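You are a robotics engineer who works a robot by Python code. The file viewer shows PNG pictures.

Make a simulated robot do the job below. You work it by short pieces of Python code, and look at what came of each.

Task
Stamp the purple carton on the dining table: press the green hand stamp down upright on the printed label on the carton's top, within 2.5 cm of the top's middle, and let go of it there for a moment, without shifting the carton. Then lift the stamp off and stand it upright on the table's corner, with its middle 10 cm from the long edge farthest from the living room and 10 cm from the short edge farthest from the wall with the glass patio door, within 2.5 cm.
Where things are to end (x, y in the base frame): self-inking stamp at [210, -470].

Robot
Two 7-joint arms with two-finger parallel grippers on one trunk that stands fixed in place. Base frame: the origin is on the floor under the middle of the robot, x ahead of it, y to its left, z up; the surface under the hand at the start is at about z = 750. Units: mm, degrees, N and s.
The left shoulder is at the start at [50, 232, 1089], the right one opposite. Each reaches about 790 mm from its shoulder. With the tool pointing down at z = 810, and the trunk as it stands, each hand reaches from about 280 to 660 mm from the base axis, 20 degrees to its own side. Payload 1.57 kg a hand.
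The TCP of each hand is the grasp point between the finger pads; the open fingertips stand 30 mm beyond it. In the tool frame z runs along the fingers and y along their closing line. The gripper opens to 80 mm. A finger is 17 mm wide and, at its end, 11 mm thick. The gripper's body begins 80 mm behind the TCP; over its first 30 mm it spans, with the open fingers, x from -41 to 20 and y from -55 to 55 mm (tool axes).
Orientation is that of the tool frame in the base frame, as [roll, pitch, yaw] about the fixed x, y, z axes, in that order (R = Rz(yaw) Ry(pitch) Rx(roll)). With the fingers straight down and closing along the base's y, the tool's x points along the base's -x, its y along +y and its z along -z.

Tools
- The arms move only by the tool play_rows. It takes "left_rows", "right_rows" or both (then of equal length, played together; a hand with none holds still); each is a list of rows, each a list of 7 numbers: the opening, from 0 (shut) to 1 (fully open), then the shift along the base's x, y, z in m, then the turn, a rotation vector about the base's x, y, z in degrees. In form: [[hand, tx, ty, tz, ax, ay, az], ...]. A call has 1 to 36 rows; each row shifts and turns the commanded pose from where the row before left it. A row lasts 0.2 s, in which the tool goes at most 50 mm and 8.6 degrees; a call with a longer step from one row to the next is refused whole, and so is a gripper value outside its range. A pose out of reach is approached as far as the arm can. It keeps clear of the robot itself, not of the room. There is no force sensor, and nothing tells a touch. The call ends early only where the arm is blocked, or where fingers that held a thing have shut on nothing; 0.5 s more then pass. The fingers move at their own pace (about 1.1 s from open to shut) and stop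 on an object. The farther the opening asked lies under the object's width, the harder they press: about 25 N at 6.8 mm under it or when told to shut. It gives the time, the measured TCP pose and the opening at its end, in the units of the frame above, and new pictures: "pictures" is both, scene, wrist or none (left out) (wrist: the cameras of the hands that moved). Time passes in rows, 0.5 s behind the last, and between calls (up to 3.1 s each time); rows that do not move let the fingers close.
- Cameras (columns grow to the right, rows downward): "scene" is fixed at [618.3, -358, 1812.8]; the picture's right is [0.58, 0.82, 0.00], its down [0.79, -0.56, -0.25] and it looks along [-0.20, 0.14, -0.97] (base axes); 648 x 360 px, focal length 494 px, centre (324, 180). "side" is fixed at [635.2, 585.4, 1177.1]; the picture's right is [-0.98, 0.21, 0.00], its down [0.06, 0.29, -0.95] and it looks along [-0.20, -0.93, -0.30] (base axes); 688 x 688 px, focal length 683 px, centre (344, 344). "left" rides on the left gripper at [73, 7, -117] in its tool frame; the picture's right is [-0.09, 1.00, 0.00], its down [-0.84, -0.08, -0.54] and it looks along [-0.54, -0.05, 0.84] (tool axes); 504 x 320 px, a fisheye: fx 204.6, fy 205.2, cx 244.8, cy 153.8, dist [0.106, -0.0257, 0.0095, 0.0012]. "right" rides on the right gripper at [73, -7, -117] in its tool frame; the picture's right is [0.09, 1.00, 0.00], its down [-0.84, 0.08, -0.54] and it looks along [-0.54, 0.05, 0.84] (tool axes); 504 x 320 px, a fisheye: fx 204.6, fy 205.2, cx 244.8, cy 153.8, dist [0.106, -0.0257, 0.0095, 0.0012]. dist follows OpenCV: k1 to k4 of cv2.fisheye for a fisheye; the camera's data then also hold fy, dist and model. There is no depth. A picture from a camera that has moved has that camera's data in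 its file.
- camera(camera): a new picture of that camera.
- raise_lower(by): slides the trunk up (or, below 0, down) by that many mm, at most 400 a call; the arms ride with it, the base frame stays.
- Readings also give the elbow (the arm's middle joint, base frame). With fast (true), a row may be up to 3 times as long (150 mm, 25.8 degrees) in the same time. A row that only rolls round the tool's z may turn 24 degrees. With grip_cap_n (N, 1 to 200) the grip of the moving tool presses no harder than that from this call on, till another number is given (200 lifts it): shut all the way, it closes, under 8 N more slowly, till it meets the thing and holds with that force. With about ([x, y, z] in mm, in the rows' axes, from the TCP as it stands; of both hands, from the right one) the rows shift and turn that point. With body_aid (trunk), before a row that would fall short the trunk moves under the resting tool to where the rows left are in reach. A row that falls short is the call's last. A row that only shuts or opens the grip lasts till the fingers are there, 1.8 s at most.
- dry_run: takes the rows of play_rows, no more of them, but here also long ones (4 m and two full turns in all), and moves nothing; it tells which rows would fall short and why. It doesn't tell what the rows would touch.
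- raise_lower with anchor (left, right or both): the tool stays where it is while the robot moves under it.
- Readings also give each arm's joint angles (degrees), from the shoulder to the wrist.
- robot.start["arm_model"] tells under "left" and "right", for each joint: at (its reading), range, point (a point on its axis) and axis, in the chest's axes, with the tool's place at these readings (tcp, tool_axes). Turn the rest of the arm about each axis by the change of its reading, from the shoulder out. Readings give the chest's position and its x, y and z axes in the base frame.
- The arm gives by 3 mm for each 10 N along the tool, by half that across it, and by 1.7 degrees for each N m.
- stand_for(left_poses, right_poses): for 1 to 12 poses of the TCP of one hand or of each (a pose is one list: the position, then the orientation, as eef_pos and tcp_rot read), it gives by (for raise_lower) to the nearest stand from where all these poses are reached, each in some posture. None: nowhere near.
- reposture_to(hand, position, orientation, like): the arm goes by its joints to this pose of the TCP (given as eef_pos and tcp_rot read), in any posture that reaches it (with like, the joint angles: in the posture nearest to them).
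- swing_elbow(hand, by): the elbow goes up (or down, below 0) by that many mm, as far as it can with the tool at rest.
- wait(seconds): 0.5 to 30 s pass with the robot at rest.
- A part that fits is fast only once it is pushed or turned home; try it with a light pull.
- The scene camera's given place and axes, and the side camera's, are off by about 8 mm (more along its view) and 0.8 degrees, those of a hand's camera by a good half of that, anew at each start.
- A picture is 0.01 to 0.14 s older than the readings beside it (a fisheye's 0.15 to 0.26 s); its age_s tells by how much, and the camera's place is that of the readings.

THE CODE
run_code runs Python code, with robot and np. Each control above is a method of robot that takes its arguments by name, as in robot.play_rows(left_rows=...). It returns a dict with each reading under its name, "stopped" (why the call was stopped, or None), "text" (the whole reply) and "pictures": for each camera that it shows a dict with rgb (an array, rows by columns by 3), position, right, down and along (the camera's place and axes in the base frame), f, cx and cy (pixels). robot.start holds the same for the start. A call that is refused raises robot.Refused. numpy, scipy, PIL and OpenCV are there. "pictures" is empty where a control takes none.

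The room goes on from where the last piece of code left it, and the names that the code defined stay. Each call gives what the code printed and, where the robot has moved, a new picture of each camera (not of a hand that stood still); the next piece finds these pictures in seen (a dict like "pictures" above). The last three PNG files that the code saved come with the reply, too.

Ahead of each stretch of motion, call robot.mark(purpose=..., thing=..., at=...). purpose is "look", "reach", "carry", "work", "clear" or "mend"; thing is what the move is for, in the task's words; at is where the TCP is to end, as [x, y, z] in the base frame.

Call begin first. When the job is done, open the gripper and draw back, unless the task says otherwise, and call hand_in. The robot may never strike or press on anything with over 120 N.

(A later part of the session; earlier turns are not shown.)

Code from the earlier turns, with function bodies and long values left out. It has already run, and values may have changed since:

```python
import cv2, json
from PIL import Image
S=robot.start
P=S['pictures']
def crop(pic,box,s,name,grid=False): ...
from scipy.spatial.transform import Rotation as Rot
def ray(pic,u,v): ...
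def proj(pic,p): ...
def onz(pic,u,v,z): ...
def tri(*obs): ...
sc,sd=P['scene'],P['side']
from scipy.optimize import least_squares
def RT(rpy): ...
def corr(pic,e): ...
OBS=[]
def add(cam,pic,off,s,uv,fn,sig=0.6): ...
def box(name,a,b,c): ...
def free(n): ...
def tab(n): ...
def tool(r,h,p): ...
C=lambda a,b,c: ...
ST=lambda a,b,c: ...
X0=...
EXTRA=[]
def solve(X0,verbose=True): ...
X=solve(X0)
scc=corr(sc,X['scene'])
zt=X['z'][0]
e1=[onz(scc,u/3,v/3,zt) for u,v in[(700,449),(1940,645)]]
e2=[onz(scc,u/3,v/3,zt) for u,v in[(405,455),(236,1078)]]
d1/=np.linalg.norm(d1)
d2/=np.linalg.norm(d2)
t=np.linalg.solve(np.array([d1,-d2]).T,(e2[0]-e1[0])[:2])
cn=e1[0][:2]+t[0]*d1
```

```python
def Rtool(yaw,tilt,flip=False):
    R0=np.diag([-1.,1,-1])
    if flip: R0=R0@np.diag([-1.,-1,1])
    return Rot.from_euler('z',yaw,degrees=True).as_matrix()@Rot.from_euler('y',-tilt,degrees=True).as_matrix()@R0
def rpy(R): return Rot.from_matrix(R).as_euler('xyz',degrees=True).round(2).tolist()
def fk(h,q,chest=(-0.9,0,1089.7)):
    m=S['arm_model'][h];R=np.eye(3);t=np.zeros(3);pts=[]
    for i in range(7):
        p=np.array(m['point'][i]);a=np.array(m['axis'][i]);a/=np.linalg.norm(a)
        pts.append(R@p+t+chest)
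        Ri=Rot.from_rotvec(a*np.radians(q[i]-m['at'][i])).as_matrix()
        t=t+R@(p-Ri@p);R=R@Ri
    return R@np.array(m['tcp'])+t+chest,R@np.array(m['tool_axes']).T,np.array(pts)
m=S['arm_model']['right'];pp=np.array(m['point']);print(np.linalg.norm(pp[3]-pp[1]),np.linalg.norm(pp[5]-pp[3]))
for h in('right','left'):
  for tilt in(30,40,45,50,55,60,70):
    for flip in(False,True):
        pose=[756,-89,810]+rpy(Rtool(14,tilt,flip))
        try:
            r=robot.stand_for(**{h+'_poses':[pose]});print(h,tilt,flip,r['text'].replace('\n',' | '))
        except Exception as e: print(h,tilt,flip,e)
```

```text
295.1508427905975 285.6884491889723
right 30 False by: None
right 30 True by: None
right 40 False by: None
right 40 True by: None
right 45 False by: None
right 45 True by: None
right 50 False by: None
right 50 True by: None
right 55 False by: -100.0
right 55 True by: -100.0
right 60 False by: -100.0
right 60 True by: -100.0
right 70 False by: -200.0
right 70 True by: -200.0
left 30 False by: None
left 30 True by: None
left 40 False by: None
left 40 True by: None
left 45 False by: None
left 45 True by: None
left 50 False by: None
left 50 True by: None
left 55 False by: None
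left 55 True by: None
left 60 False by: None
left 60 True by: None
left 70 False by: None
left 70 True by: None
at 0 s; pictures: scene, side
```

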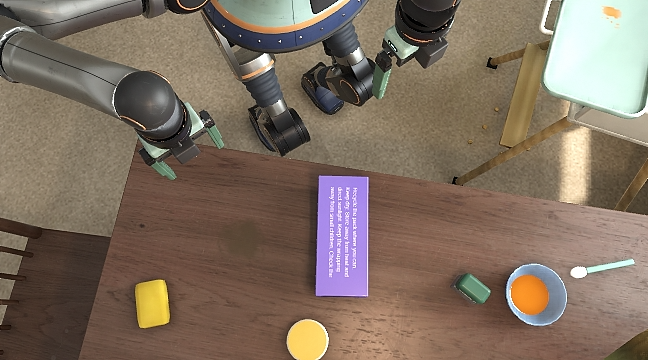

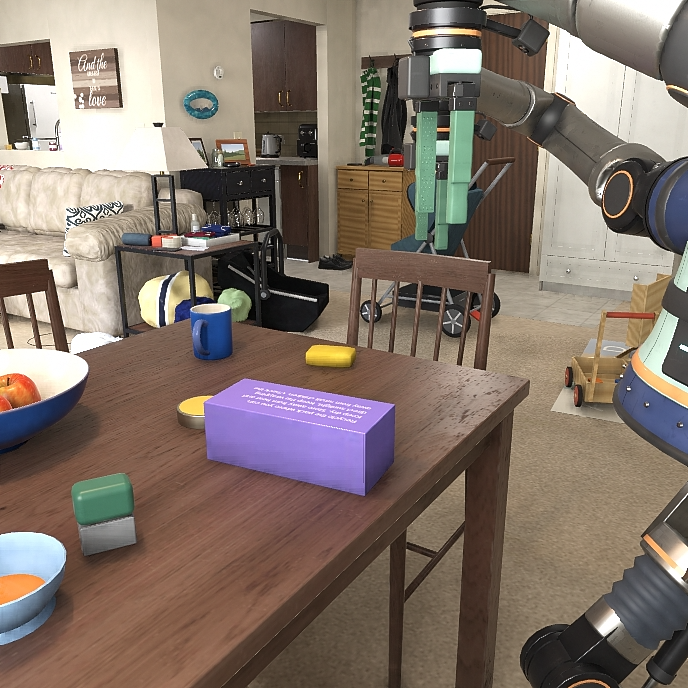

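```python
def steps(p0,R0,poses,g=0.8):
    rows=[];p=np.array(p0,float);R=R0
    for q,Q in poses:
        q=np.array(q,float)
        rows.append([g]+((q-p)/1000).tolist()+np.degrees(Rot.from_matrix(Q@R.T).as_rotvec()).tolist());p,R=q,Q
    return rows
p0=np.array(S['right_eef_pos']);R0=RT(S['right_tcp_rot'])
for tilt in(50,55):
  for yc,ye in((14.5,14.5),(5,0),(0,-20),(14.5,30)):
    G=Rtool(14.5,tilt)
    poses=[((720,-99,885),G),((748,-91,812),G),((725,-105,915),G),((517,-238,920),Rtool(yc,tilt)),((517,-238,894),Rtool(yc,tilt)),((510,-245,935),Rtool(yc,tilt)),((205,-467,880),Rtool(ye,tilt)),((205,-467,812),Rtool(ye,tilt)),((190,-467,920),Rtool(ye,tilt))]
    r=robot.dry_run(right_rows=steps(p0,R0,poses));print(tilt,yc,ye,r['text'])
```

```text
50 14.5 14.5 right hand would fall short: row 1, 2, 3, 4, 7, 8, 9 (row 1: joint 1, 2 at its end (1 is at the shoulder); short by 131.0 mm and 12.0 degrees; another posture of the arm reaches the last pose; with body_aid the robot looks for a place from which the rows are in reach)
50 5 0 right hand would fall short: row 1, 2, 3, 4, 7, 8, 9 (row 1: joint 1, 2 at its end (1 is at the shoulder); short by 131.0 mm and 12.0 degrees; another posture of the arm reaches the last pose; with body_aid the robot looks for a place from which the rows are in reach)
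50 0 -20 right hand would fall short: row 1, 2, 3, 4, 7, 8, 9 (row 1: joint 1, 2 at its end (1 is at the shoulder); short by 131.0 mm and 12.0 degrees; the last pose is in reach with the trunk moved by 100.0 mm; with body_aid the robot looks for a place from which the rows are in reach)
50 14.5 30 right hand would fall short: row 1, 2, 3, 4, 7, 8, 9 (row 1: joint 1, 2 at its end (1 is at the shoulder); short by 131.0 mm and 12.0 degrees; another posture of the arm reaches the last pose; with body_aid the robot looks for a place from which the rows are in reach)
55 14.5 14.5 right hand would fall short: row 1, 2, 3, 4, 7, 8, 9 (row 1: joint 1, 2 at its end (1 is at the shoulder); short by 125.0 mm and 13.0 degrees; another posture of the arm reaches the last pose; with body_aid the robot looks for a place from which the rows are in reach)
55 5 0 right hand would fall short: row 1, 2, 3, 4, 7, 8, 9 (row 1: joint 1, 2 at its end (1 is at the shoulder); short by 125.0 mm and 13.0 degrees; another posture of the arm reaches the last pose; with body_aid the robot looks for a place from which the rows are in reach)
55 0 -20 right hand would fall short: row 1, 2, 3, 4, 7, 8, 9 (row 1: joint 1, 2 at its end (1 is at the shoulder); short by 125.0 mm and 13.0 degrees; the last pose is in reach with the trunk moved by 100.0 mm; with body_aid the robot looks for a place from which the rows are in reach)
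55 14.5 30 right hand would fall short: row 1, 2, 3, 4, 7, 8, 9 (row 1: joint 1, 2 at its end (1 is at the shoulder); short by 125.0 mm and 13.0 degrees; another posture of the arm reaches the last pose; with body_aid the robot looks for a place from which the rows are in reach)
at 0 s; pictures: scene, side
```

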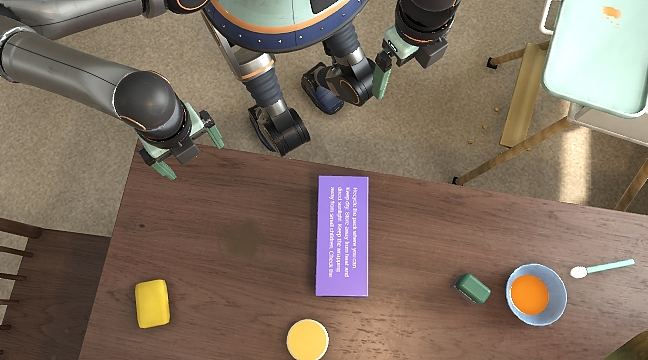

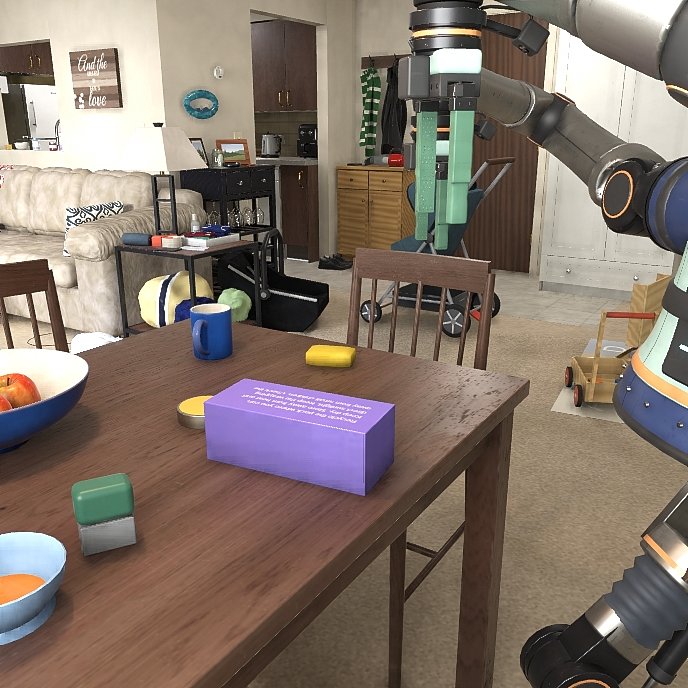

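```python
rng=np.array(S['arm_model']['right']['range'])
def ik(p,R,q0,w=0.02,mid=0.0):
    q0=np.array(q0,float);c=rng.mean(1);hw=(rng[:,1]-rng[:,0])/2
    def res(q):
        a,B,_=fk('right',q)
        U,_,Vt=np.linalg.svd(B)
        return np.r_[a-p,3*np.degrees(Rot.from_matrix(U@Vt@R.T).as_rotvec()),w*(q-q0),mid*((q-c)/hw)**5]
    o=least_squares(res,np.clip(q0,rng[:,0]+1.1,rng[:,1]-1.1),bounds=(rng[:,0]+1,rng[:,1]-1))
    return o.x,np.linalg.norm(o.fun[:6])
qs=np.array(S['right_joint angles'])
G=Rtool(14.5,55)
rs=np.random.RandomState(0)
for flip in(False,True):
    G_=Rtool(14.5,55,flip);sol=[]
    for i in range(40):
        q,e=ik(np.array([748,-91,812.]),G_,rs.uniform(rng[:,0],rng[:,1]),w=0.003)
        if e<0.5: sol.append(q)
    sol.sort(key=lambda q:q[2])
    print('flip',flip)
    for q in sol: print(q.round(0),fk('right',q)[2][3].round(0))
```

```text
flip False
[  88.   -0. -146.   36.   84.   -8.   60.] [ 343. -219. 1064.]
[  88.   -0. -146.   36.  -96.    8. -120.] [ 343. -219. 1064.]
[  88.   -0. -146.   36.   84.   -8.   60.] [ 343. -219. 1064.]
[  78.    7. -106.   36.   60.  -20.   44.] [ 337. -248. 1025.]
[  78.    7. -105.   36. -120.   21. -137.] [ 336. -249. 1024.]
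[ 75.   8. -95.  36.  55. -23.  39.] [ 333. -251. 1013.]
[  72.    7.  -84.   36. -131.   26. -146.] [ 329. -251.  999.]
[  65.    5.  -62.   36. -143.   31. -157.] [ 321. -243.  974.]
[ 65.   5. -61.  36.  36. -31.  23.] [ 320. -243.  974.]
[ 62.   3. -50.  36.  30. -33.  17.] [ 316. -234.  963.]
[ 62.   3. -48.  36.  29. -33.  16.] [ 315. -233.  962.]
[  60.    2.  -42.   36. -154.   34. -167.] [ 313. -227.  957.]
[  59.   -0.  -35.   36. -158.   35. -171.] [ 310. -221.  952.]
[  59.   -0.  -35.   36. -158.   35. -171.] [ 310. -221.  952.]
[ 58.  -2. -29.  36.  18. -36.   6.] [ 307. -214.  948.]
[ 57.  -3. -23.  36.  15. -36.   2.] [ 305. -207.  946.]
[ 56.  -6. -13.  36.  10. -37.  -3.] [ 302. -195.  943.]
[ 56.  -7. -12.  36.   9. -37.  -4.] [ 302. -193.  943.]
[ 56. -13.   7.  36.  -2. -37. -13.] [ 298. -170.  944.]
[ 56. -13.   9.  36.  -3. -37. -15.] [ 298. -168.  945.]
[ 56. -16.  16.  36.  -7. -37. -19.] [ 297. -158.  948.]
[ 56. -16.  16.  36.  -7. -37. -19.] [ 297. -158.  948.]
[ 59. -21.  35.  36. -17. -36. -28.] [ 297. -139.  959.]
[ 59. -21.  35.  36. 163.  36. 152.] [ 297. -139.  959.]
[ 59. -21.  35.  36. 163.  36. 152.] [ 297. -139.  960.]
[ 60. -22.  41.  36. -20. -35. -31.] [ 298. -134.  964.]
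[ 87. -22. 139.  36. 112.  16. 106.] [ 326. -134. 1060.]
[ 88. -21. 145.  36. 108.  14. 103.] [ 328. -139. 1064.]
[ 88. -20. 146.  36. 108.  14. 103.] [ 328. -140. 1065.]
[ 88. -20. 146.  36. 108.  14. 103.] [ 328. -140. 1065.]
[ 88. -20. 146.  36. 108.  14. 103.] [ 328. -140. 1065.]
flip True
[  88.   -0. -146.   36.  -95.    8.   59.] [ 343. -219. 1064.]
[  86.    2. -135.   36. -103.   12.   56.] [ 342. -230. 1055.]
[  73.    8.  -87.   36.   50.  -25. -145.] [ 331. -251. 1003.]
[  68.    7.  -72.   36.   42.  -29. -152.] [ 325. -248.  985.]
[  68.    7.  -71.   36. -138.   29.   27.] [ 324. -247.  985.]
[  64.    5.  -57.   36. -146.   32.   21.] [ 319. -240.  970.]
[  59.   -0.  -35.   36.   22.  -35. -171.] [ 310. -221.  952.]
[  59.   -0.  -35.   36.   22.  -35. -171.] [ 310. -221.  952.]
[  59.   -0.  -35.   36.   22.  -35. -171.] [ 310. -221.  952.]
[  59.   -0.  -35.   36.   22.  -35. -171.] [ 310. -221.  952.]
[  58.   -2.  -26.   36. -163.   36.    4.] [ 307. -211.  947.]
[  58.   -2.  -26.   36. -163.   36.    4.] [ 307. -211.  947.]
[ 56. -10.  -2.  36.   3. -37. 171.] [ 300. -180.  943.]
[ 56. -13.   8.  36.  -3. -37. 166.] [ 298. -168.  945.]
[ 59. -21.  35.  36. 163.  36. -28.] [ 297. -139.  960.]
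[ 59. -21.  36.  36. -17. -36. 151.] [ 297. -138.  960.]
[ 60. -22.  41.  36. -20. -35. 149.] [ 298. -134.  964.]
[ 60. -22.  41.  36. -20. -35. 149.] [ 298. -134.  964.]
[ 60. -22.  41.  36. -20. -35. 149.] [ 298. -134.  964.]
[ 87. -22. 139.  36. 112.  16. -74.] [ 326. -134. 1060.]
at 0 s; pictures: none, as the robot has not moved
```

```python
from scipy.spatial.transform import Slerp
def trace(q,poses,n=8,mid=1.0,show=True):
    p,R,_=fk('right',q);U,_,Vt=np.linalg.svd(R);R=U@Vt
    for P1,R1 in poses:
        sl=Slerp([0,1],Rot.from_matrix([R,R1]));em=0
        for s in np.linspace(0,1,n+1)[1:]:
            q,e=ik(p+(np.array(P1)-p)*s,sl(s).as_matrix(),q,w=0.03,mid=mid);em=max(em,e)
        p,R=np.array(P1,float),R1
        if show: print('  ',P1,q.round(0),'elbow',fk('right',q)[2][3].round(0),'err',round(em,1))
    return q
pre=np.array([705,-102,905.])
for flip,q0 in((False,[78,7,-105,36,-120,21,-137]),(False,[70,7,-75,36,-135,27,-150]),(False,[72,7,-84,36,49,-26,34]),(True,[68,7,-71,36,-138,29,27])):
    q,e=ik(pre,Rtool(14.5,55,flip),q0);print(flip,q.round(0),e)
    for s in np.linspace(0,1,9):
        a,B,pts=fk('right',qs+(q-qs)*s);print('     tcp',a.round(0),'z',B[:,2].round(2),'elbow',pts[3].round(0),'wrist',pts[5].round(0))
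    g=lambda y,t=55:Rtool(y,t,flip)
    q2=trace(q,[((748,-91,812),g(14.5)),((725,-105,915),g(14.5)),((517,-238,894),g(14.5))])
    for y,t in((14.5,55),(-20,55),(14.5,10),(-30,10)):
        print('  end',y,t);trace(q2,[((520,-238,925),g(14.5,t)),((208,-467,812),g(y,t))])
```

```text
] z [ 0.36  0.29 -0.89] elbow [ 111. -517. 1041.] wrist [ 385. -461. 1096.]
     tcp [ 519. -359.  869.] z [ 0.42  0.29 -0.86] elbow [ 158. -496. 1014.] wrist [ 431. -420. 1049.]
     tcp [ 576. -300.  846.] z [ 0.48  0.27 -0.83] elbow [ 210. -465. 1005.] wrist [ 474. -357. 1020.]
     tcp [ 627. -233.  844.] z [ 0.57  0.24 -0.79] elbow [ 259. -425. 1015.] wrist [ 507. -282. 1009.]
     tcp [ 670. -165.  864.] z [ 0.68  0.21 -0.7 ] elbow [ 300. -379. 1042.] wrist [ 527. -208. 1012.]
     tcp [ 705. -102.  905.] z [ 0.79  0.21 -0.57] elbow [ 328. -330. 1081.] wrist [ 538. -145. 1025.]
   (748, -91, 812) [  78.    7. -106.   36. -120.   20. -136.] elbow [ 337. -248. 1025.] err 0.0
   (725, -105, 915) [  92.   20. -106.   61. -123.   32. -128.] elbow [ 333. -313. 1094.] err 0.0
   (517, -238, 894) [  85.   68. -100.  122. -150.   44. -112.] elbow [ 175. -499. 1075.] err 0.0
  end 14.5 55
   (520, -238, 925) [  84.   69.  -92.  123. -142.   47. -119.] elbow [ 172. -500. 1076.] err 0.0
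   (208, -467, 812) [  59.  130. -120.  121. -148.  -27. -151.] elbow [-108. -468. 1172.] err 0.0
  end -20 55
   (520, -238, 925) [  84.   69.  -92.  123. -142.   47. -119.] elbow [ 172. -500. 1076.] err 0.0
   (208, -467, 812) [  87.  146. -129.  139. -163.   18. -127.] elbow [-187. -410. 1089.] err 20.3
  end 14.5 10
   (520, -238, 925) [ 100.   46.  -97.   90.  -88.   82. -150.] elbow [ 265. -430. 1126.] err 0.0
   (208, -467, 812) [  -9.  137.  -58.  133.  -90.    3. -171.] elbow [  92. -444. 1290.] err 11.5
  end -30 10
   (520, -238, 925) [ 100.   46.  -97.   90.  -88.   82. -150.] elbow [ 265. -430. 1126.] err 0.0
   (208, -467, 812) [  86.  123. -105.  134. -109.   68. -135.] elbow [ -96. -489. 1094.] err 0.0
False [  73.   22.  -73.   69. -141.   47. -139.] 0.010837573283635736
     tcp [ 301. -381. 1045.] z [ 0. -0. -1.] elbow [  53. -509. 1192.] wrist [ 301. -381. 1255.]
     tcp [ 351. -412. 1013.] z [ 0.17  0.12 -0.98] elbow [  56. -523. 1137.] wrist [ 316. -438. 1219.]
     tcp [ 403. -429.  972.] z [ 0.3   0.19 -0.94] elbow [  74. -526. 1083.] wrist [ 341. -469. 1169.]
     tcp [ 459. -424.  927.] z [ 0.39  0.23 -0.89] elbow [ 106. -517. 1037.] wrist [ 377. -472. 1115.]
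     tcp [ 517. -394.  887.] z [ 0.46  0.23 -0.86] elbow [ 148. -496. 1003.] wrist [ 421. -443. 1067.]
     tcp [ 575. -342.  861.] z [ 0.52  0.22 -0.82] elbow [ 195. -466.  983.] wrist [ 465. -389. 1034.]
     tcp [ 629. -272.  855.] z [ 0.6   0.2  -0.77] elbow [ 243. -426.  980.] wrist [ 503. -315. 1017.]
     tcp [ 674. -191.  870.] z [ 0.69  0.19 -0.7 ] elbow [ 285. -379.  991.] wrist [ 528. -231. 1016.]
     tcp [ 705. -102.  905.] z [ 0.79  0.21 -0.57] elbow [ 318. -327. 1015.] wrist [ 538. -145. 1025.]
   (748, -91, 812) [  75.    8.  -95.   36. -126.   23. -141.] elbow [ 333. -251. 1012.] err 0.0
   (725, -105, 915) [  90.   20. -101.   61. -124.   34. -130.] elbow [ 332. -315. 1084.] err 0.0
   (517, -238, 894) [  83.   68.  -98.  122. -150.   44. -113.] elbow [ 174. -499. 1071.] err 0.0
  end 14.5 55
   (520, -238, 925) [  83.   69.  -91.  123. -142.   47. -120.] elbow [ 172. -500. 1073.] err 0.0
   (208, -467, 812) [  59.  130. -120.  121. -148.  -27. -151.] elbow [-108. -468. 1172.] err 0.0
  end -20 55
   (520, -238, 925) [  83.   69.  -91.  123. -142.   47. -120.] elbow [ 172. -500. 1073.] err 0.0
   (208, -467, 812) [  87.  146. -129.  139. -163.   18. -127.] elbow [-187. -410. 1089.] err 20.3
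  end 14.5 10
   (520, -238, 925) [  99.   46.  -96.   90.  -88.   82. -150.] elbow [ 265. -430. 1124.] err 0.0
   (208, -467, 812) [  -9.  137.  -58.  133.  -90.    3. -171.] elbow [  92. -444. 1290.] err 11.5
  end -30 10
   (520, -238, 925) [  99.   46.  -96.   90.  -88.   82. -150.] elbow [ 265. -430. 1124.] err 0.0
   (208, -467, 812) [  85.  123. -105.  134. -109.   68. -135.] elbow [ -95. -489. 1096.] err 0.0
False [ 78.  23. -82.  69.  42. -44.  46.] 0.011550225341661722
     tcp [ 301. -381. 1045.] z [ 0. -0. -1.] elbow [  53. -509. 1192.] wrist [ 301. -381. 1255.]
     tcp [ 351. -326. 1043.] z [ 0.17  0.54 -0.83] elbow [  55. -523. 1137.] wrist [ 316. -438. 1217.]
     tcp [ 415. -293. 1077.] z [ 0.35  0.84 -0.42] elbow [  74. -526. 1084.] wrist [ 342. -469. 1165.]
     tcp [ 488. -289. 1111.] z [0.52 0.86 0.01] elbow [ 106. -517. 1039.] wrist [ 379. -469. 1110.]
     tcp [ 567. -293. 1115.] z [0.68 0.69 0.25] elbow [ 150. -497. 1007.] wrist [ 423. -438. 1063.]
     tcp [ 643. -276. 1081.] z [0.83 0.5  0.24] elbow [ 198. -467.  990.] wrist [ 468. -381. 1031.]
     tcp [ 698. -226. 1022.] z [0.92 0.39 0.03] elbow [ 247. -428.  990.] wrist [ 504. -307. 1016.]
     tcp [ 719. -159.  958.] z [ 0.91  0.32 -0.27] elbow [ 289. -382. 1006.] wrist [ 528. -225. 1015.]
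     tcp [ 705. -102.  905.] z [ 0.79  0.21 -0.57] elbow [ 322. -331. 1034.] wrist [ 538. -145. 1025.]
   (748, -91, 812) [ 71.   7. -83.  36.  48. -26.  33.] elbow [ 329. -251.  998.] err 0.0
   (725, -105, 915) [ 79.  20. -80.  61.  46. -43.  39.] elbow [ 327. -316. 1038.] err 0.0
   (517, -238, 894) [ 65.  68. -78. 122.  32. -47.  59.] elbow [ 167. -498. 1041.] err 0.0
  end 14.5 55
   (520, -238, 925) [ 69.  68. -76. 123.  39. -50.  55.] elbow [ 169. -499. 1050.] err 0.0
   (208, -467, 812) [  72.  136. -124.  121.    5.   23.   53.] elbow [-143. -450. 1142.] err 0.0
  end -20 55
   (520, -238, 925) [ 69.  68. -76. 123.  39. -50.  55.] elbow [ 169. -499. 1050.] err 0.0
   (208, -467, 812) [  68.  133. -132.  140.  -50.  -32.  124.] elbow [-134. -456. 1149.] err 16.2
  end 14.5 10
   (520, -238, 925) [ 89.  46. -80.  90.  84. -90.  29.] elbow [ 269. -429. 1088.] err 0.0
   (208, -467, 812) [ 75. 123. -98. 130.  84. -59.  -8.] elbow [ -92. -489. 1125.] err 0.0
  end -30 10
   (520, -238, 925) [ 89.  46. -80.  90.  84. -90.  29.] elbow [ 269. -429. 1088.] err 0.0
   (208, -467, 812) [ 74. 122. -98. 134.  73. -62.  47.] elbow [ -85. -492. 1124.] err 0.0
True [  71.   22.  -69.   69. -143.   49.   38.] 0.010342924580383495
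     tcp [ 301. -381. 1045.] z [ 0. -0. -1.] elbow [  53. -509. 1192.] wrist [ 301. -381. 1255.]
     tcp [ 351. -412. 1014.] z [ 0.17  0.12 -0.98] elbow [  56. -523. 1136.] wrist [ 315. -437. 1220.]
     tcp [ 403. -430.  974.] z [ 0.3   0.19 -0.93] elbow [  74. -526. 1082.] wrist [ 340. -470. 1171.]
     tcp [ 459. -427.  930.] z [ 0.4   0.22 -0.89] elbow [ 105. -517. 1036.] wrist [ 376. -473. 1117.]
     tcp [ 517. -399.  890.] z [ 0.47  0.23 -0.85] elbow [ 147. -496. 1000.] wrist [ 419. -446. 1069.]
     tcp [ 576. -348.  863.] z [ 0.53  0.22 -0.82] elbow [ 193. -464.  979.] wrist [ 464. -393. 1035.]
     tcp [ 630. -278.  856.] z [ 0.61  0.2  -0.77] elbow [ 241. -424.  973.] wrist [ 503. -319. 1018.]
     tcp [ 674. -194.  870.] z [ 0.7   0.19 -0.69] elbow [ 283. -376.  982.] wrist [ 528. -234. 1016.]
     tcp [ 705. -102.  905.] z [ 0.79  0.21 -0.57] elbow [ 316. -323. 1004.] wrist [ 539. -145. 1026.]
   (748, -91, 812) [  72.    7.  -84.   36. -131.   26.   34.] elbow [ 329. -251.  999.] err 0.0
   (725, -105, 915) [  84.   21.  -90.   61. -129.   39.   44.] elbow [ 330. -318. 1060.] err 0.0
   (517, -238, 894) [  75.   69.  -88.  122. -149.   46.   63.] elbow [ 171. -499. 1057.] err 0.0
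  end 14.5 55
   (520, -238, 925) [  75.   69.  -82.  123. -142.   49.   57.] elbow [ 170. -500. 1060.] err 0.0
   (208, -467, 812) [  56.  129. -119.  121. -143.  -28.   25.] elbow [ -99. -471. 1178.] err 0.0
  end -20 55
   (520, -238, 925) [  75.   69.  -82.  123. -142.   49.   57.] elbow [ 170. -500. 1060.] err 0.0
   (208, -467, 812) [  87.  146. -129.  139. -163.   18.   53.] elbow [-187. -410. 1089.] err 20.3
  end 14.5 10
   (520, -238, 925) [ 94.  46. -88.  90. -92.  86.  30.] elbow [ 267. -430. 1106.] err 0.0
   (208, -467, 812) [  81.  124. -102.  130.  -97.   62.   -9.] elbow [ -98. -487. 1109.] err 0.0
  end -30 10
   (520, -238, 925) [ 94.  46. -88.  90. -92.  86.  30.] elbow [ 267. -430. 1106.] err 0.0
   (208, -467, 812) [  81.  122. -102.  134. -108.   65.   46.] elbow [ -91. -491. 1109.] err 0.0
at 0 s; pictures: none, as the robot has not moved
```

```python
import itertools
G=Rtool(14.5,55)
for wp,t,y in [((430,-380,930),45,5),((470,-360,920),55,10),((380,-400,900),25,0),((350,-380,880),10,0),((450,-450,920),45,10),((500,-450,930),55,14),((450,-300,930),45,10),((302,-380,900),0,0),((450,-380,880),55,10),((500,-500,950),55,14)]:
    poses=[(wp,Rtool(y,t)),((705,-102,905),G),((748,-91,812),G)]
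    r=robot.dry_run(right_rows=steps(p0,R0,poses));print(wp,t,y,r['text'])
print(r.keys())
```

```text
(430, -380, 930) 45 5 every row is in reach
(470, -360, 920) 55 10 every row is in reach
(380, -400, 900) 25 0 every row is in reach
(350, -380, 880) 10 0 every row is in reach
(450, -450, 920) 45 10 every row is in reach
(500, -450, 930) 55 14 right hand would fall short: row 1, 2, 3 (row 1: joint 7 at its end (1 is at the shoulder); short by 55.0 mm and 13.0 degrees; another posture of the arm reaches the last pose; with body_aid the robot looks for a place from which the rows are in reach)
(450, -300, 930) 45 10 right hand would fall short: row 2, 3 (row 2: joint 1, 2 at its end (1 is at the shoulder); short by 102.0 mm and 3.0 degrees; another posture of the arm reaches the last pose; with body_aid the robot looks for a place from which the rows are in reach)
(302, -380, 900) 0 0 every row is in reach
(450, -380, 880) 55 10 every row is in reach
(500, -500, 950) 55 14 right hand would fall short: row 1, 2, 3 (row 1: joint 7 at its end (1 is at the shoulder); short by 103.0 mm and 23.0 degrees; another posture of the arm reaches the last pose; with body_aid the robot looks for a place from which the rows are in reach)
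dict_keys(['stopped', 'text', 'right hand would fall short', 'pictures'])
at 0 s; pictures: scene, side
```

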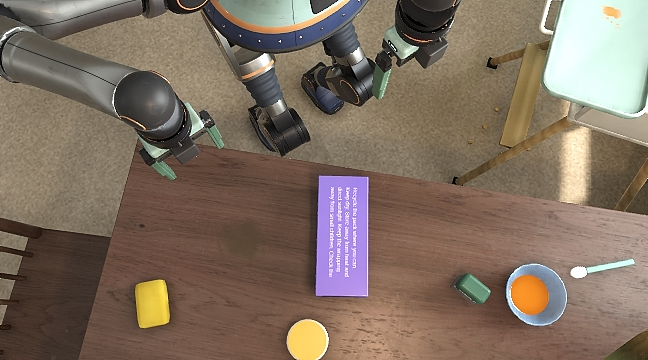

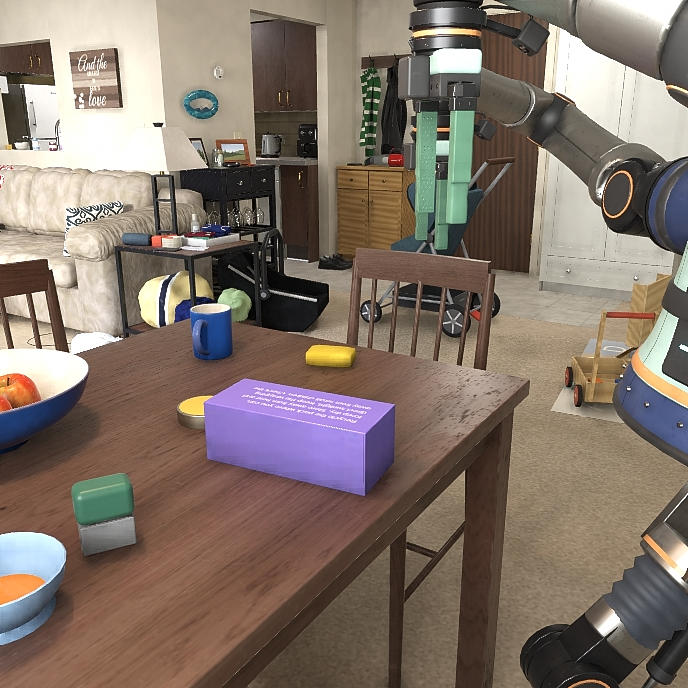

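```python
from scipy.interpolate import PchipInterpolator
def path(W,vmax=42,amax=7.0,ramp=2.0,ramp_end=None):
    # W rows: x,y,z,yaw,tilt,opening ; returns smooth samples
    W=np.array(W,float); ramp_end=ramp_end or ramp
    def cost(A): 
        d=np.diff(A,axis=0);return np.maximum(np.linalg.norm(d[:,:3],axis=1)/vmax,np.linalg.norm(d[:,3:5],axis=1)/amax)
    u=np.r_[0,np.cumsum(cost(W))];f=PchipInterpolator(u,W);uu=np.linspace(0,u[-1],600);A=f(uu)
    s=np.r_[0,np.cumsum(cost(A))];n=int(np.ceil(s[-1]+(ramp+ramp_end)/2))
    t=np.linspace(0,n,n*50+1);v=np.minimum(1,np.minimum(t/ramp,(n-t)/ramp_end));c=np.cumsum(v);c=c/c[-1]*s[-1]
    return f(np.interp(c[50::50],s,uu))
def torows(cur,A):
    rows=[];p=np.array(cur[:3],float);R=Rtool(cur[3],cur[4])
    for a in A:
        Q=Rtool(a[3],a[4]);q=np.array(a[:3],float)
        rows.append([float(np.clip(a[5],0,1))]+((q-p)/1000).tolist()+np.degrees(Rot.from_matrix(Q@R.T).as_rotvec()).tolist());p,R=q,Q
    return rows
cur=[301.8,-380.3,1043.6,0,0,1.0]
W=[cur,[435,-372,922,5,45,1.0],[640,-165,905,13,55,0.85],[722,-98,878,14.5,55,0.8]]
A1=path(W);print(A1.round(1))
print(robot.dry_run(right_rows=torows(cur,A1))['text'])
for ye,te in((14.5,55),(25,55),(35,55),(5,55),(14.5,10),(-20,10),(14.5,30),(0,0)):
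    rest=[[749,-91,812,14.5,55,.8],[735,-100,915,14.5,55,0],[518,-238,925,14.5,55,0],[518,-238,890,14.5,55,0],[518,-238,900,14.5,te,0],[510,-245,935,14.5,te,0],[350,-390,900,ye,te,0],[206,-469,850,ye,te,0],[206,-469,810,ye,te,0],[195,-472,920,ye,te,0]]
    print(ye,te,len(A1),robot.dry_run(right_rows=torows(cur,list(A1)+rest))['text'])
```

```text
[[ 304.7 -380.3 1038.9    0.1    1.7    1. ]
 [ 313.7 -380.2 1024.9    0.4    6.7    1. ]
 [ 326.7 -379.9 1006.3    0.9   13.4    1. ]
 [ 341.1 -379.3  987.7    1.4   20.1    1. ]
 [ 357.5 -378.4  969.3    2.1   26.7    1. ]
 [ 377.1 -377.1  951.1    2.8   33.3    1. ]
 [ 402.7 -375.   933.7    3.8   39.9    1. ]
 [ 439.5 -371.3  921.2    5.2   45.4    1. ]
 [ 474.  -352.   917.1    6.6   48.4    1. ]
 [ 502.7 -324.2  915.     7.9   50.4    1. ]
 [ 528.8 -293.9  913.6    9.    51.9    0.9]
 [ 554.  -262.7  912.4   10.1   53.1    0.9]
 [ 579.1 -231.5  911.    11.1   54.     0.9]
 [ 604.9 -200.9  909.    12.    54.7    0.9]
 [ 632.5 -172.   906.    12.8   55.     0.9]
 [ 662.2 -145.8  900.1   13.5   55.     0.8]
 [ 692.1 -121.3  889.8   14.1   55.     0.8]
 [ 714.6 -103.7  880.9   14.4   55.     0.8]
 [ 722.   -98.   878.    14.5   55.     0.8]]
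every row is in reach
14.5 55 19 every row is in reach
25 55 19 every row is in reach
35 55 19 every row is in reach
5 55 19 every row is in reach
14.5 10 19 right hand would fall short: row 27, 28, 29 (row 27: joint 7 at its end (1 is at the shoulder); short by 97.0 mm and 0.0 degrees; another posture of the arm reaches the last pose; with body_aid the robot looks for a place from which the rows are in reach)
-20 10 19 every row is in reach
14.5 30 19 right hand would fall short: row 27, 28, 29 (row 27: joint 7 at its end (1 is at the shoulder); short by 138.0 mm and 0.0 degrees; another posture of the arm reaches the last pose; with body_aid the robot looks for a place from which the rows are in reach)
0 0 19 every row is in reach
at 0 s; pictures: scene, side
```

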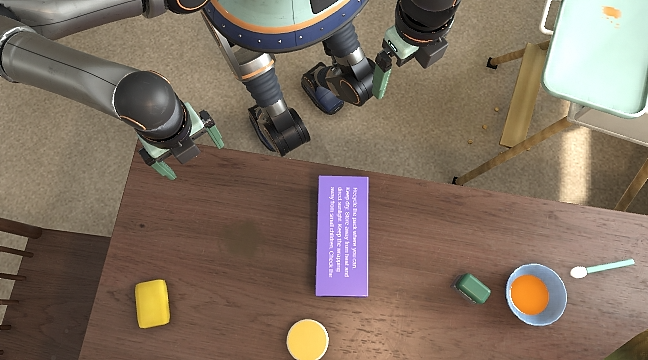

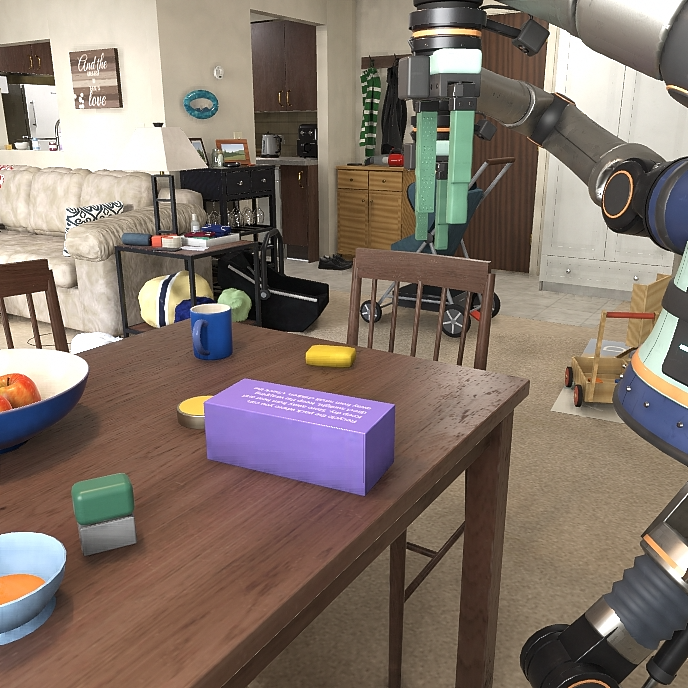

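```python
LOG=[]
def go(A,**kw):
    global cur
    r=robot.play_rows(right_rows=torows(cur,A),**kw);cur=list(A[-1]);LOG.append(r)
    print(r['text']);print('stopped',r['stopped'],'cmd',np.round(cur,1),'dpos',np.array(r['right_eef_pos'])-cur[:3],'drot',np.degrees(Rot.from_matrix(RT(r['right_tcp_rot'])@Rtool(cur[3],cur[4]).T).as_rotvec()))
    return r
robot.mark(purpose='reach',thing='green hand stamp',at=[749,-91,812])
r1=go(A1)
```

```text
time_s: 4.7
left_eef_pos: [407.6, -52.3, 1125.9]
left_tcp_rot: [-180.0, 0.0, -179.9]
left_opening: 80.1
left_joint angles: [118.2, -3.9, -79.1, 60.9, 111.7, -110.3, 71.6]
left_elbow: [307.5, 191.9, 1230.9]
right_eef_pos: [722.2, -101.0, 878.5]
right_tcp_rot: [179.9, 55.1, -165.8]
right_opening: 65.3
right_joint angles: [67.0, 17.0, -63.5, 60.3, -145.1, 45.0, -147.1]
right_elbow: [317.6, -303.1, 984.7]
right joints allow a turn about the tool's z of: [340.0, -80.0]
trunk travel left (down, up): [-257.0, 185.0]
chest position: [-0.9, -0.0, 1089.5]
chest axes: [[1.0, 0.0, 0.0], [0.0, 1.0, 0.0], [0.0, 0.0, 1.0]]
stopped None cmd [722.  -98.  878.   14.5  55.    0.8] dpos [ 0.2 -3.   0.5] drot [ 0.08 -0.08 -0.22]
at 5 s; pictures: scene, right, side
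```

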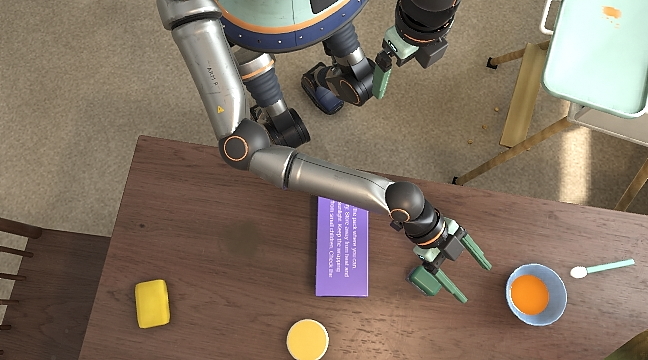

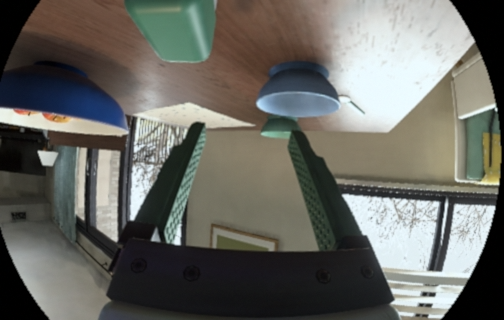

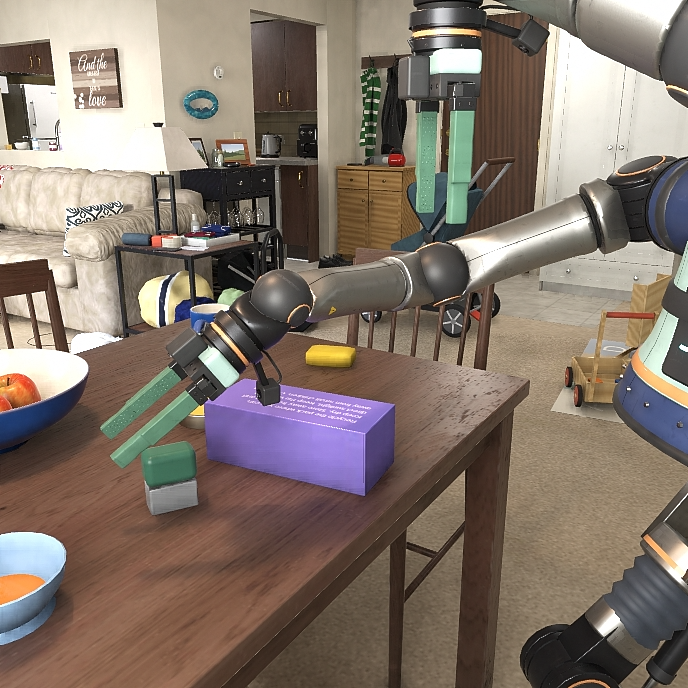

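```python
P1={k:robot.camera(camera=k) for k in('scene','side','right','left')}
print(P1['right']['text'])
rr=P1['right'];P1={k:v['pictures'][k] for k,v in P1.items()}
print({a:b for a,b in P1['right'].items() if a!='rgb'})
crop(P1['scene'],(395,220,505,315),12,'a.png')
crop(P1['side'],(90,360,300,530),7,'b.png')
crop(P1['right'],(100,0,340,160),6,'c.png')
```

```text
taken
{'position': array([ 589.5, -142.2,  886.1]), 'right': array([-0.3 ,  0.95, -0.07]), 'down': array([0.02, 0.08, 1.  ]), 'along': array([ 0.95,  0.3 , -0.04]), 'f': 204.6, 'cx': 244.8, 'cy': 153.8, 'fy': 205.2, 'dist': array([ 0.11, -0.03,  0.01,  0.  ]), 'model': 'fisheye', 'age_s': 0.25}
at 5 s; pictures: a.png, b.png, c.png
```

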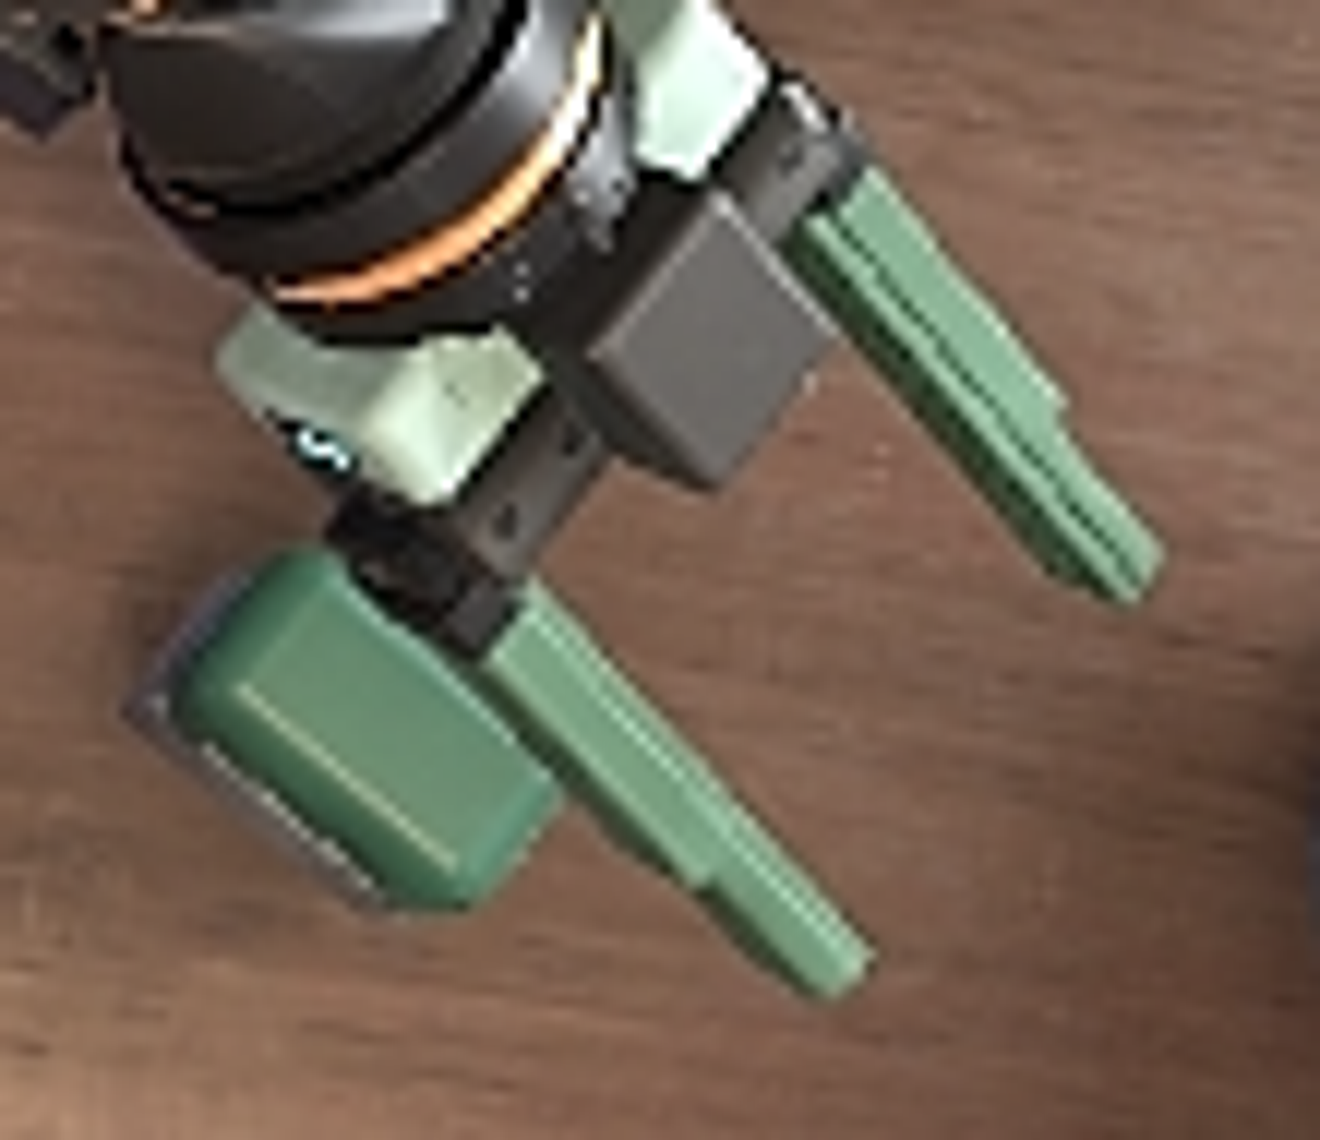

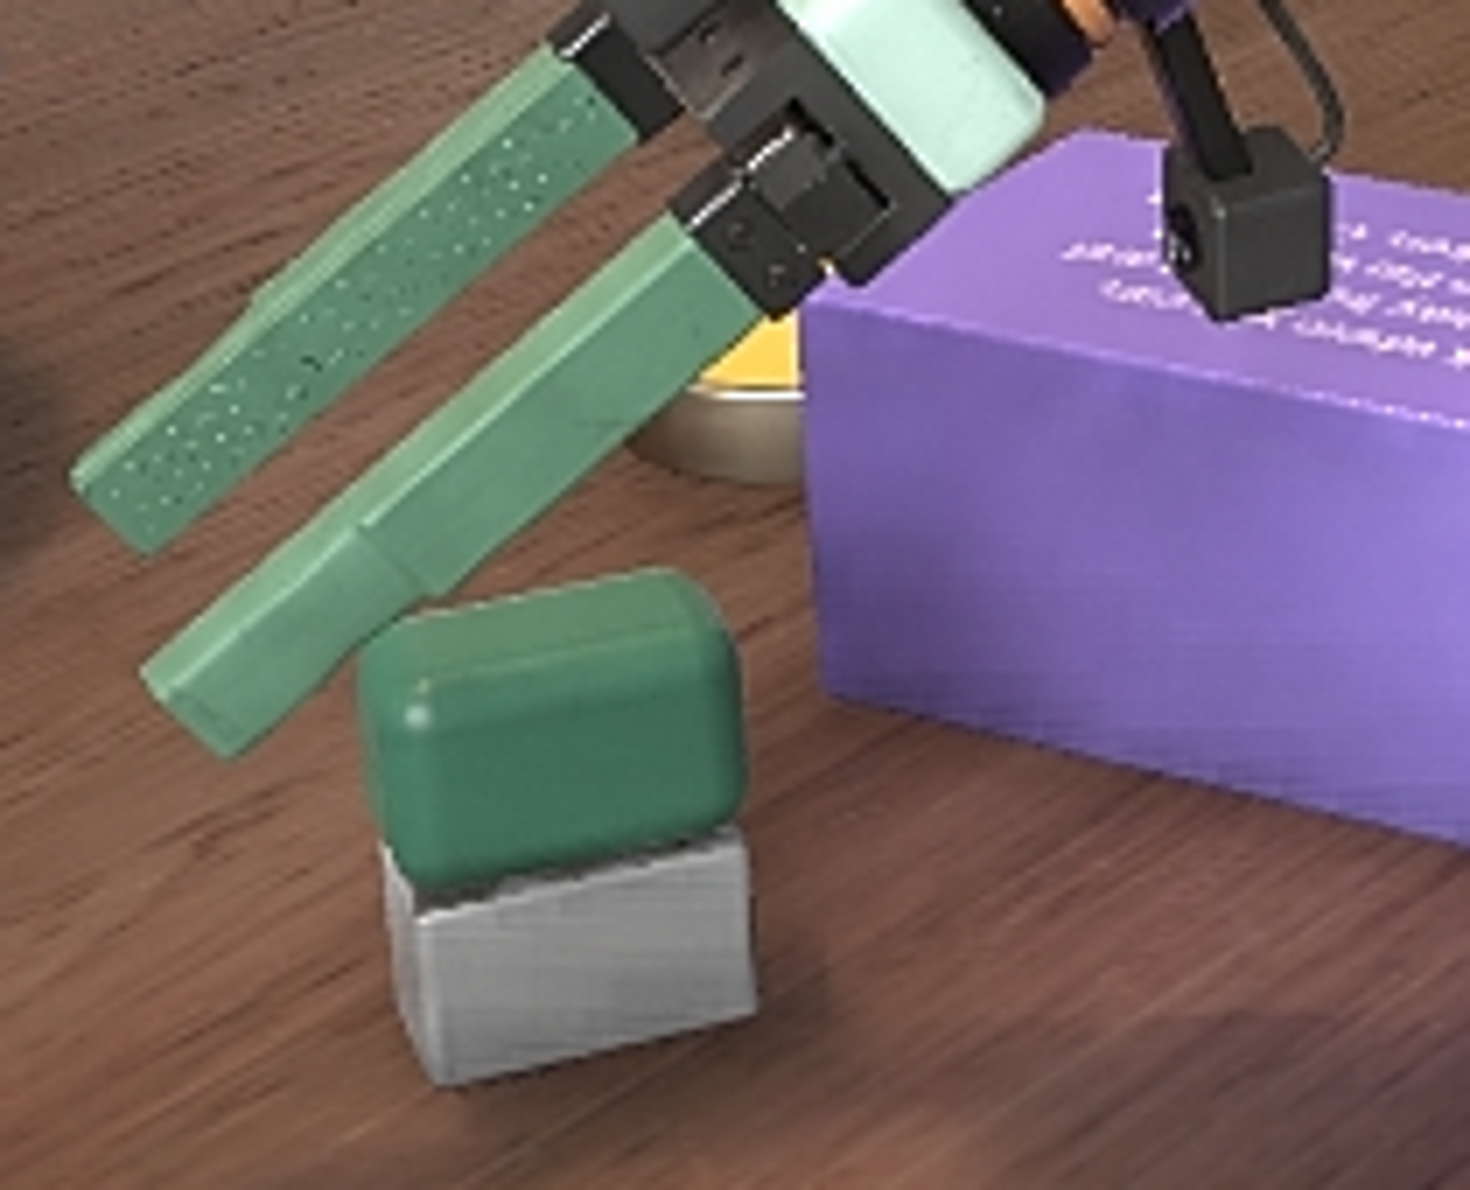

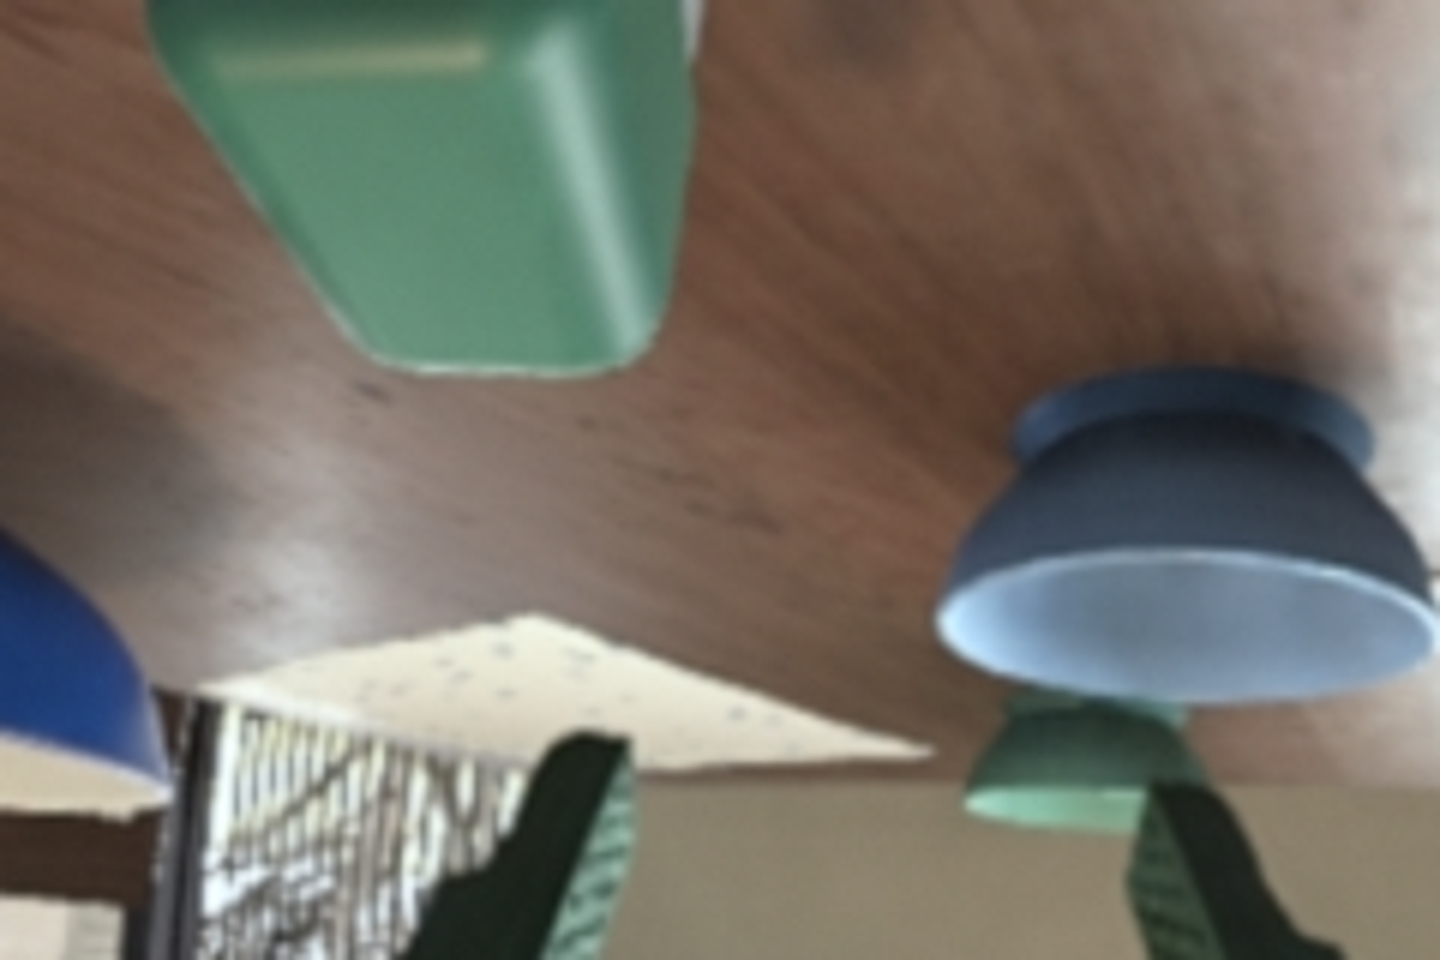

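```python
def ST2(a,b,c,name='st2'):
    def f(X):
        Y=dict(X);Y['tmp']=np.r_[X[name],X['stamp'][3:]];return box('tmp',a,b,c)(Y)
    return f
o=r1['right_opening']/2
for uv,fn in [((440,1089),ST2(1,1,0)),((758,1013),ST2(-1,1,0)),((398,1010),ST2(1,-1,0)),((545,630),ST2(0,0,1)),((113,522),tool(r1,'right',(0,-o,30))),((188,728),tool(r1,'right',(0,o+9,30))),((822,692),C(1,1,0)),((800,299),C(1,1,1)),((1080,130),C(1,-1,1))]: add('side',P1['side'],(90,360),7,uv,fn)
for uv,fn in [((118,712),ST2(-1,-1,0)),((390,730),ST2(0,0,1)),((857,982),tool(r1,'right',(-8.5,-o-4.5,30))),((1151,582),tool(r1,'right',(-8.5,o+4.5,30)))]: add('scene',P1['scene'],(395,220),12,uv,fn)
for uv,fn in [((628,737),tool(r1,'right',(8.5,-o,30))),((1150,780),tool(r1,'right',(8.5,o,30)))]: add('right',P1['right'],(100,0),6,uv,fn,1.0)
X['st2']=np.array([690,-155,13.])
X=solve(X)
def rbox(c,yaw,L,W,z0,z1,r):
    pts=[];t=np.radians(yaw);Rz=Rot.from_euler('z',t).as_matrix()
    d=np.random.RandomState(1).randn(300,3);d/=np.linalg.norm(d,axis=1)[:,None]
    for a in(-1,1):
        for b in(-1,1):
            for z in(z0+r,z1-r):
                pts.append((np.array([a*(L/2-r),b*(W/2-r),z])+r*d)@Rz.T+[c[0],c[1],0])
    return np.vstack(pts)
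def overlay(pic,cam,bx,s,name,clouds):
    pc=corr(pic,X[cam]);im=np.array(Image.fromarray(pic['rgb']).crop(bx).resize(((bx[2]-bx[0])*s,(bx[3]-bx[1])*s),Image.BICUBIC))
    for pts in clouds:
        uv=(np.array([proj(pc,p) for p in pts])-bx[:2])*s
        cv2.polylines(im,[cv2.convexHull(uv.astype(np.int32))],True,(255,0,0),1)
    Image.fromarray(im).save(name)
zt=X['z'][0];s2=X['st2'];L,Wd,H=X['stamp'][3:]
cl=[rbox(s2,s2[2],L+3,Wd+4,zt+33,zt+H,8),rbox(s2,s2[2],L,Wd,zt,zt+33,0.5)]
overlay(P1['scene'],'scene',(395,220,505,315),10,'a.png',cl)
overlay(P1['side'],'side',(90,360,300,530),6,'b.png',cl)
overlay(P1['right'],'right',(100,0,340,160),5,'c.png',cl)
```

```text
scene [ 2.5  -3.5  22.03 -0.11  0.45  0.35] +- [3.1  3.4  1.89 0.22 0.19 0.11]
side [-2.9   0.09 -9.09 -0.19 -0.22  0.16] +- [1.91 1.69 1.12 0.12 0.13 0.08]
left [ 1.05  1.43  0.46 -0.35  0.11  0.12] +- [1.04 0.96 1.78 0.14 0.15 0.18]
right [-0.61 -3.62  4.    0.07 -0.08 -0.06] +- [0.79 0.73 1.37 0.15 0.16 0.16]
z [750.69] +- [0.71]
carton [ 526.4  -236.53  -36.92  232.67   98.28   82.68] +- [0.46 0.73 0.17 0.6  0.59 0.51]
stamp [758.57 -89.89  14.53  54.14  29.74  72.34] +- [0.56 0.92 1.16 0.58 0.99 0.71]
tin [ 649.13 -409.32  769.09] +- [1.28 1.28 2.36]
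knot [ 256.8  -561.03] +- [1.34 1.6 ]
corner [  81.83 -453.54] +- [2.51 3.81]
st2 [ 692.6  -155.84   15.54] +- [0.52 0.95 1.12]
[('left', 22, [-0.1, 1.5]), ('right', 28, [-0.3, 1.0]), ('right', 31, [-0.3, -1.0]), ('right', 45, [2.2, 0.7]), ('scene', 61, [-0.4, 1.0]), ('right', 63, [-2.8, -0.8])]
at 5 s; pictures: a.png, b.png, c.png
```

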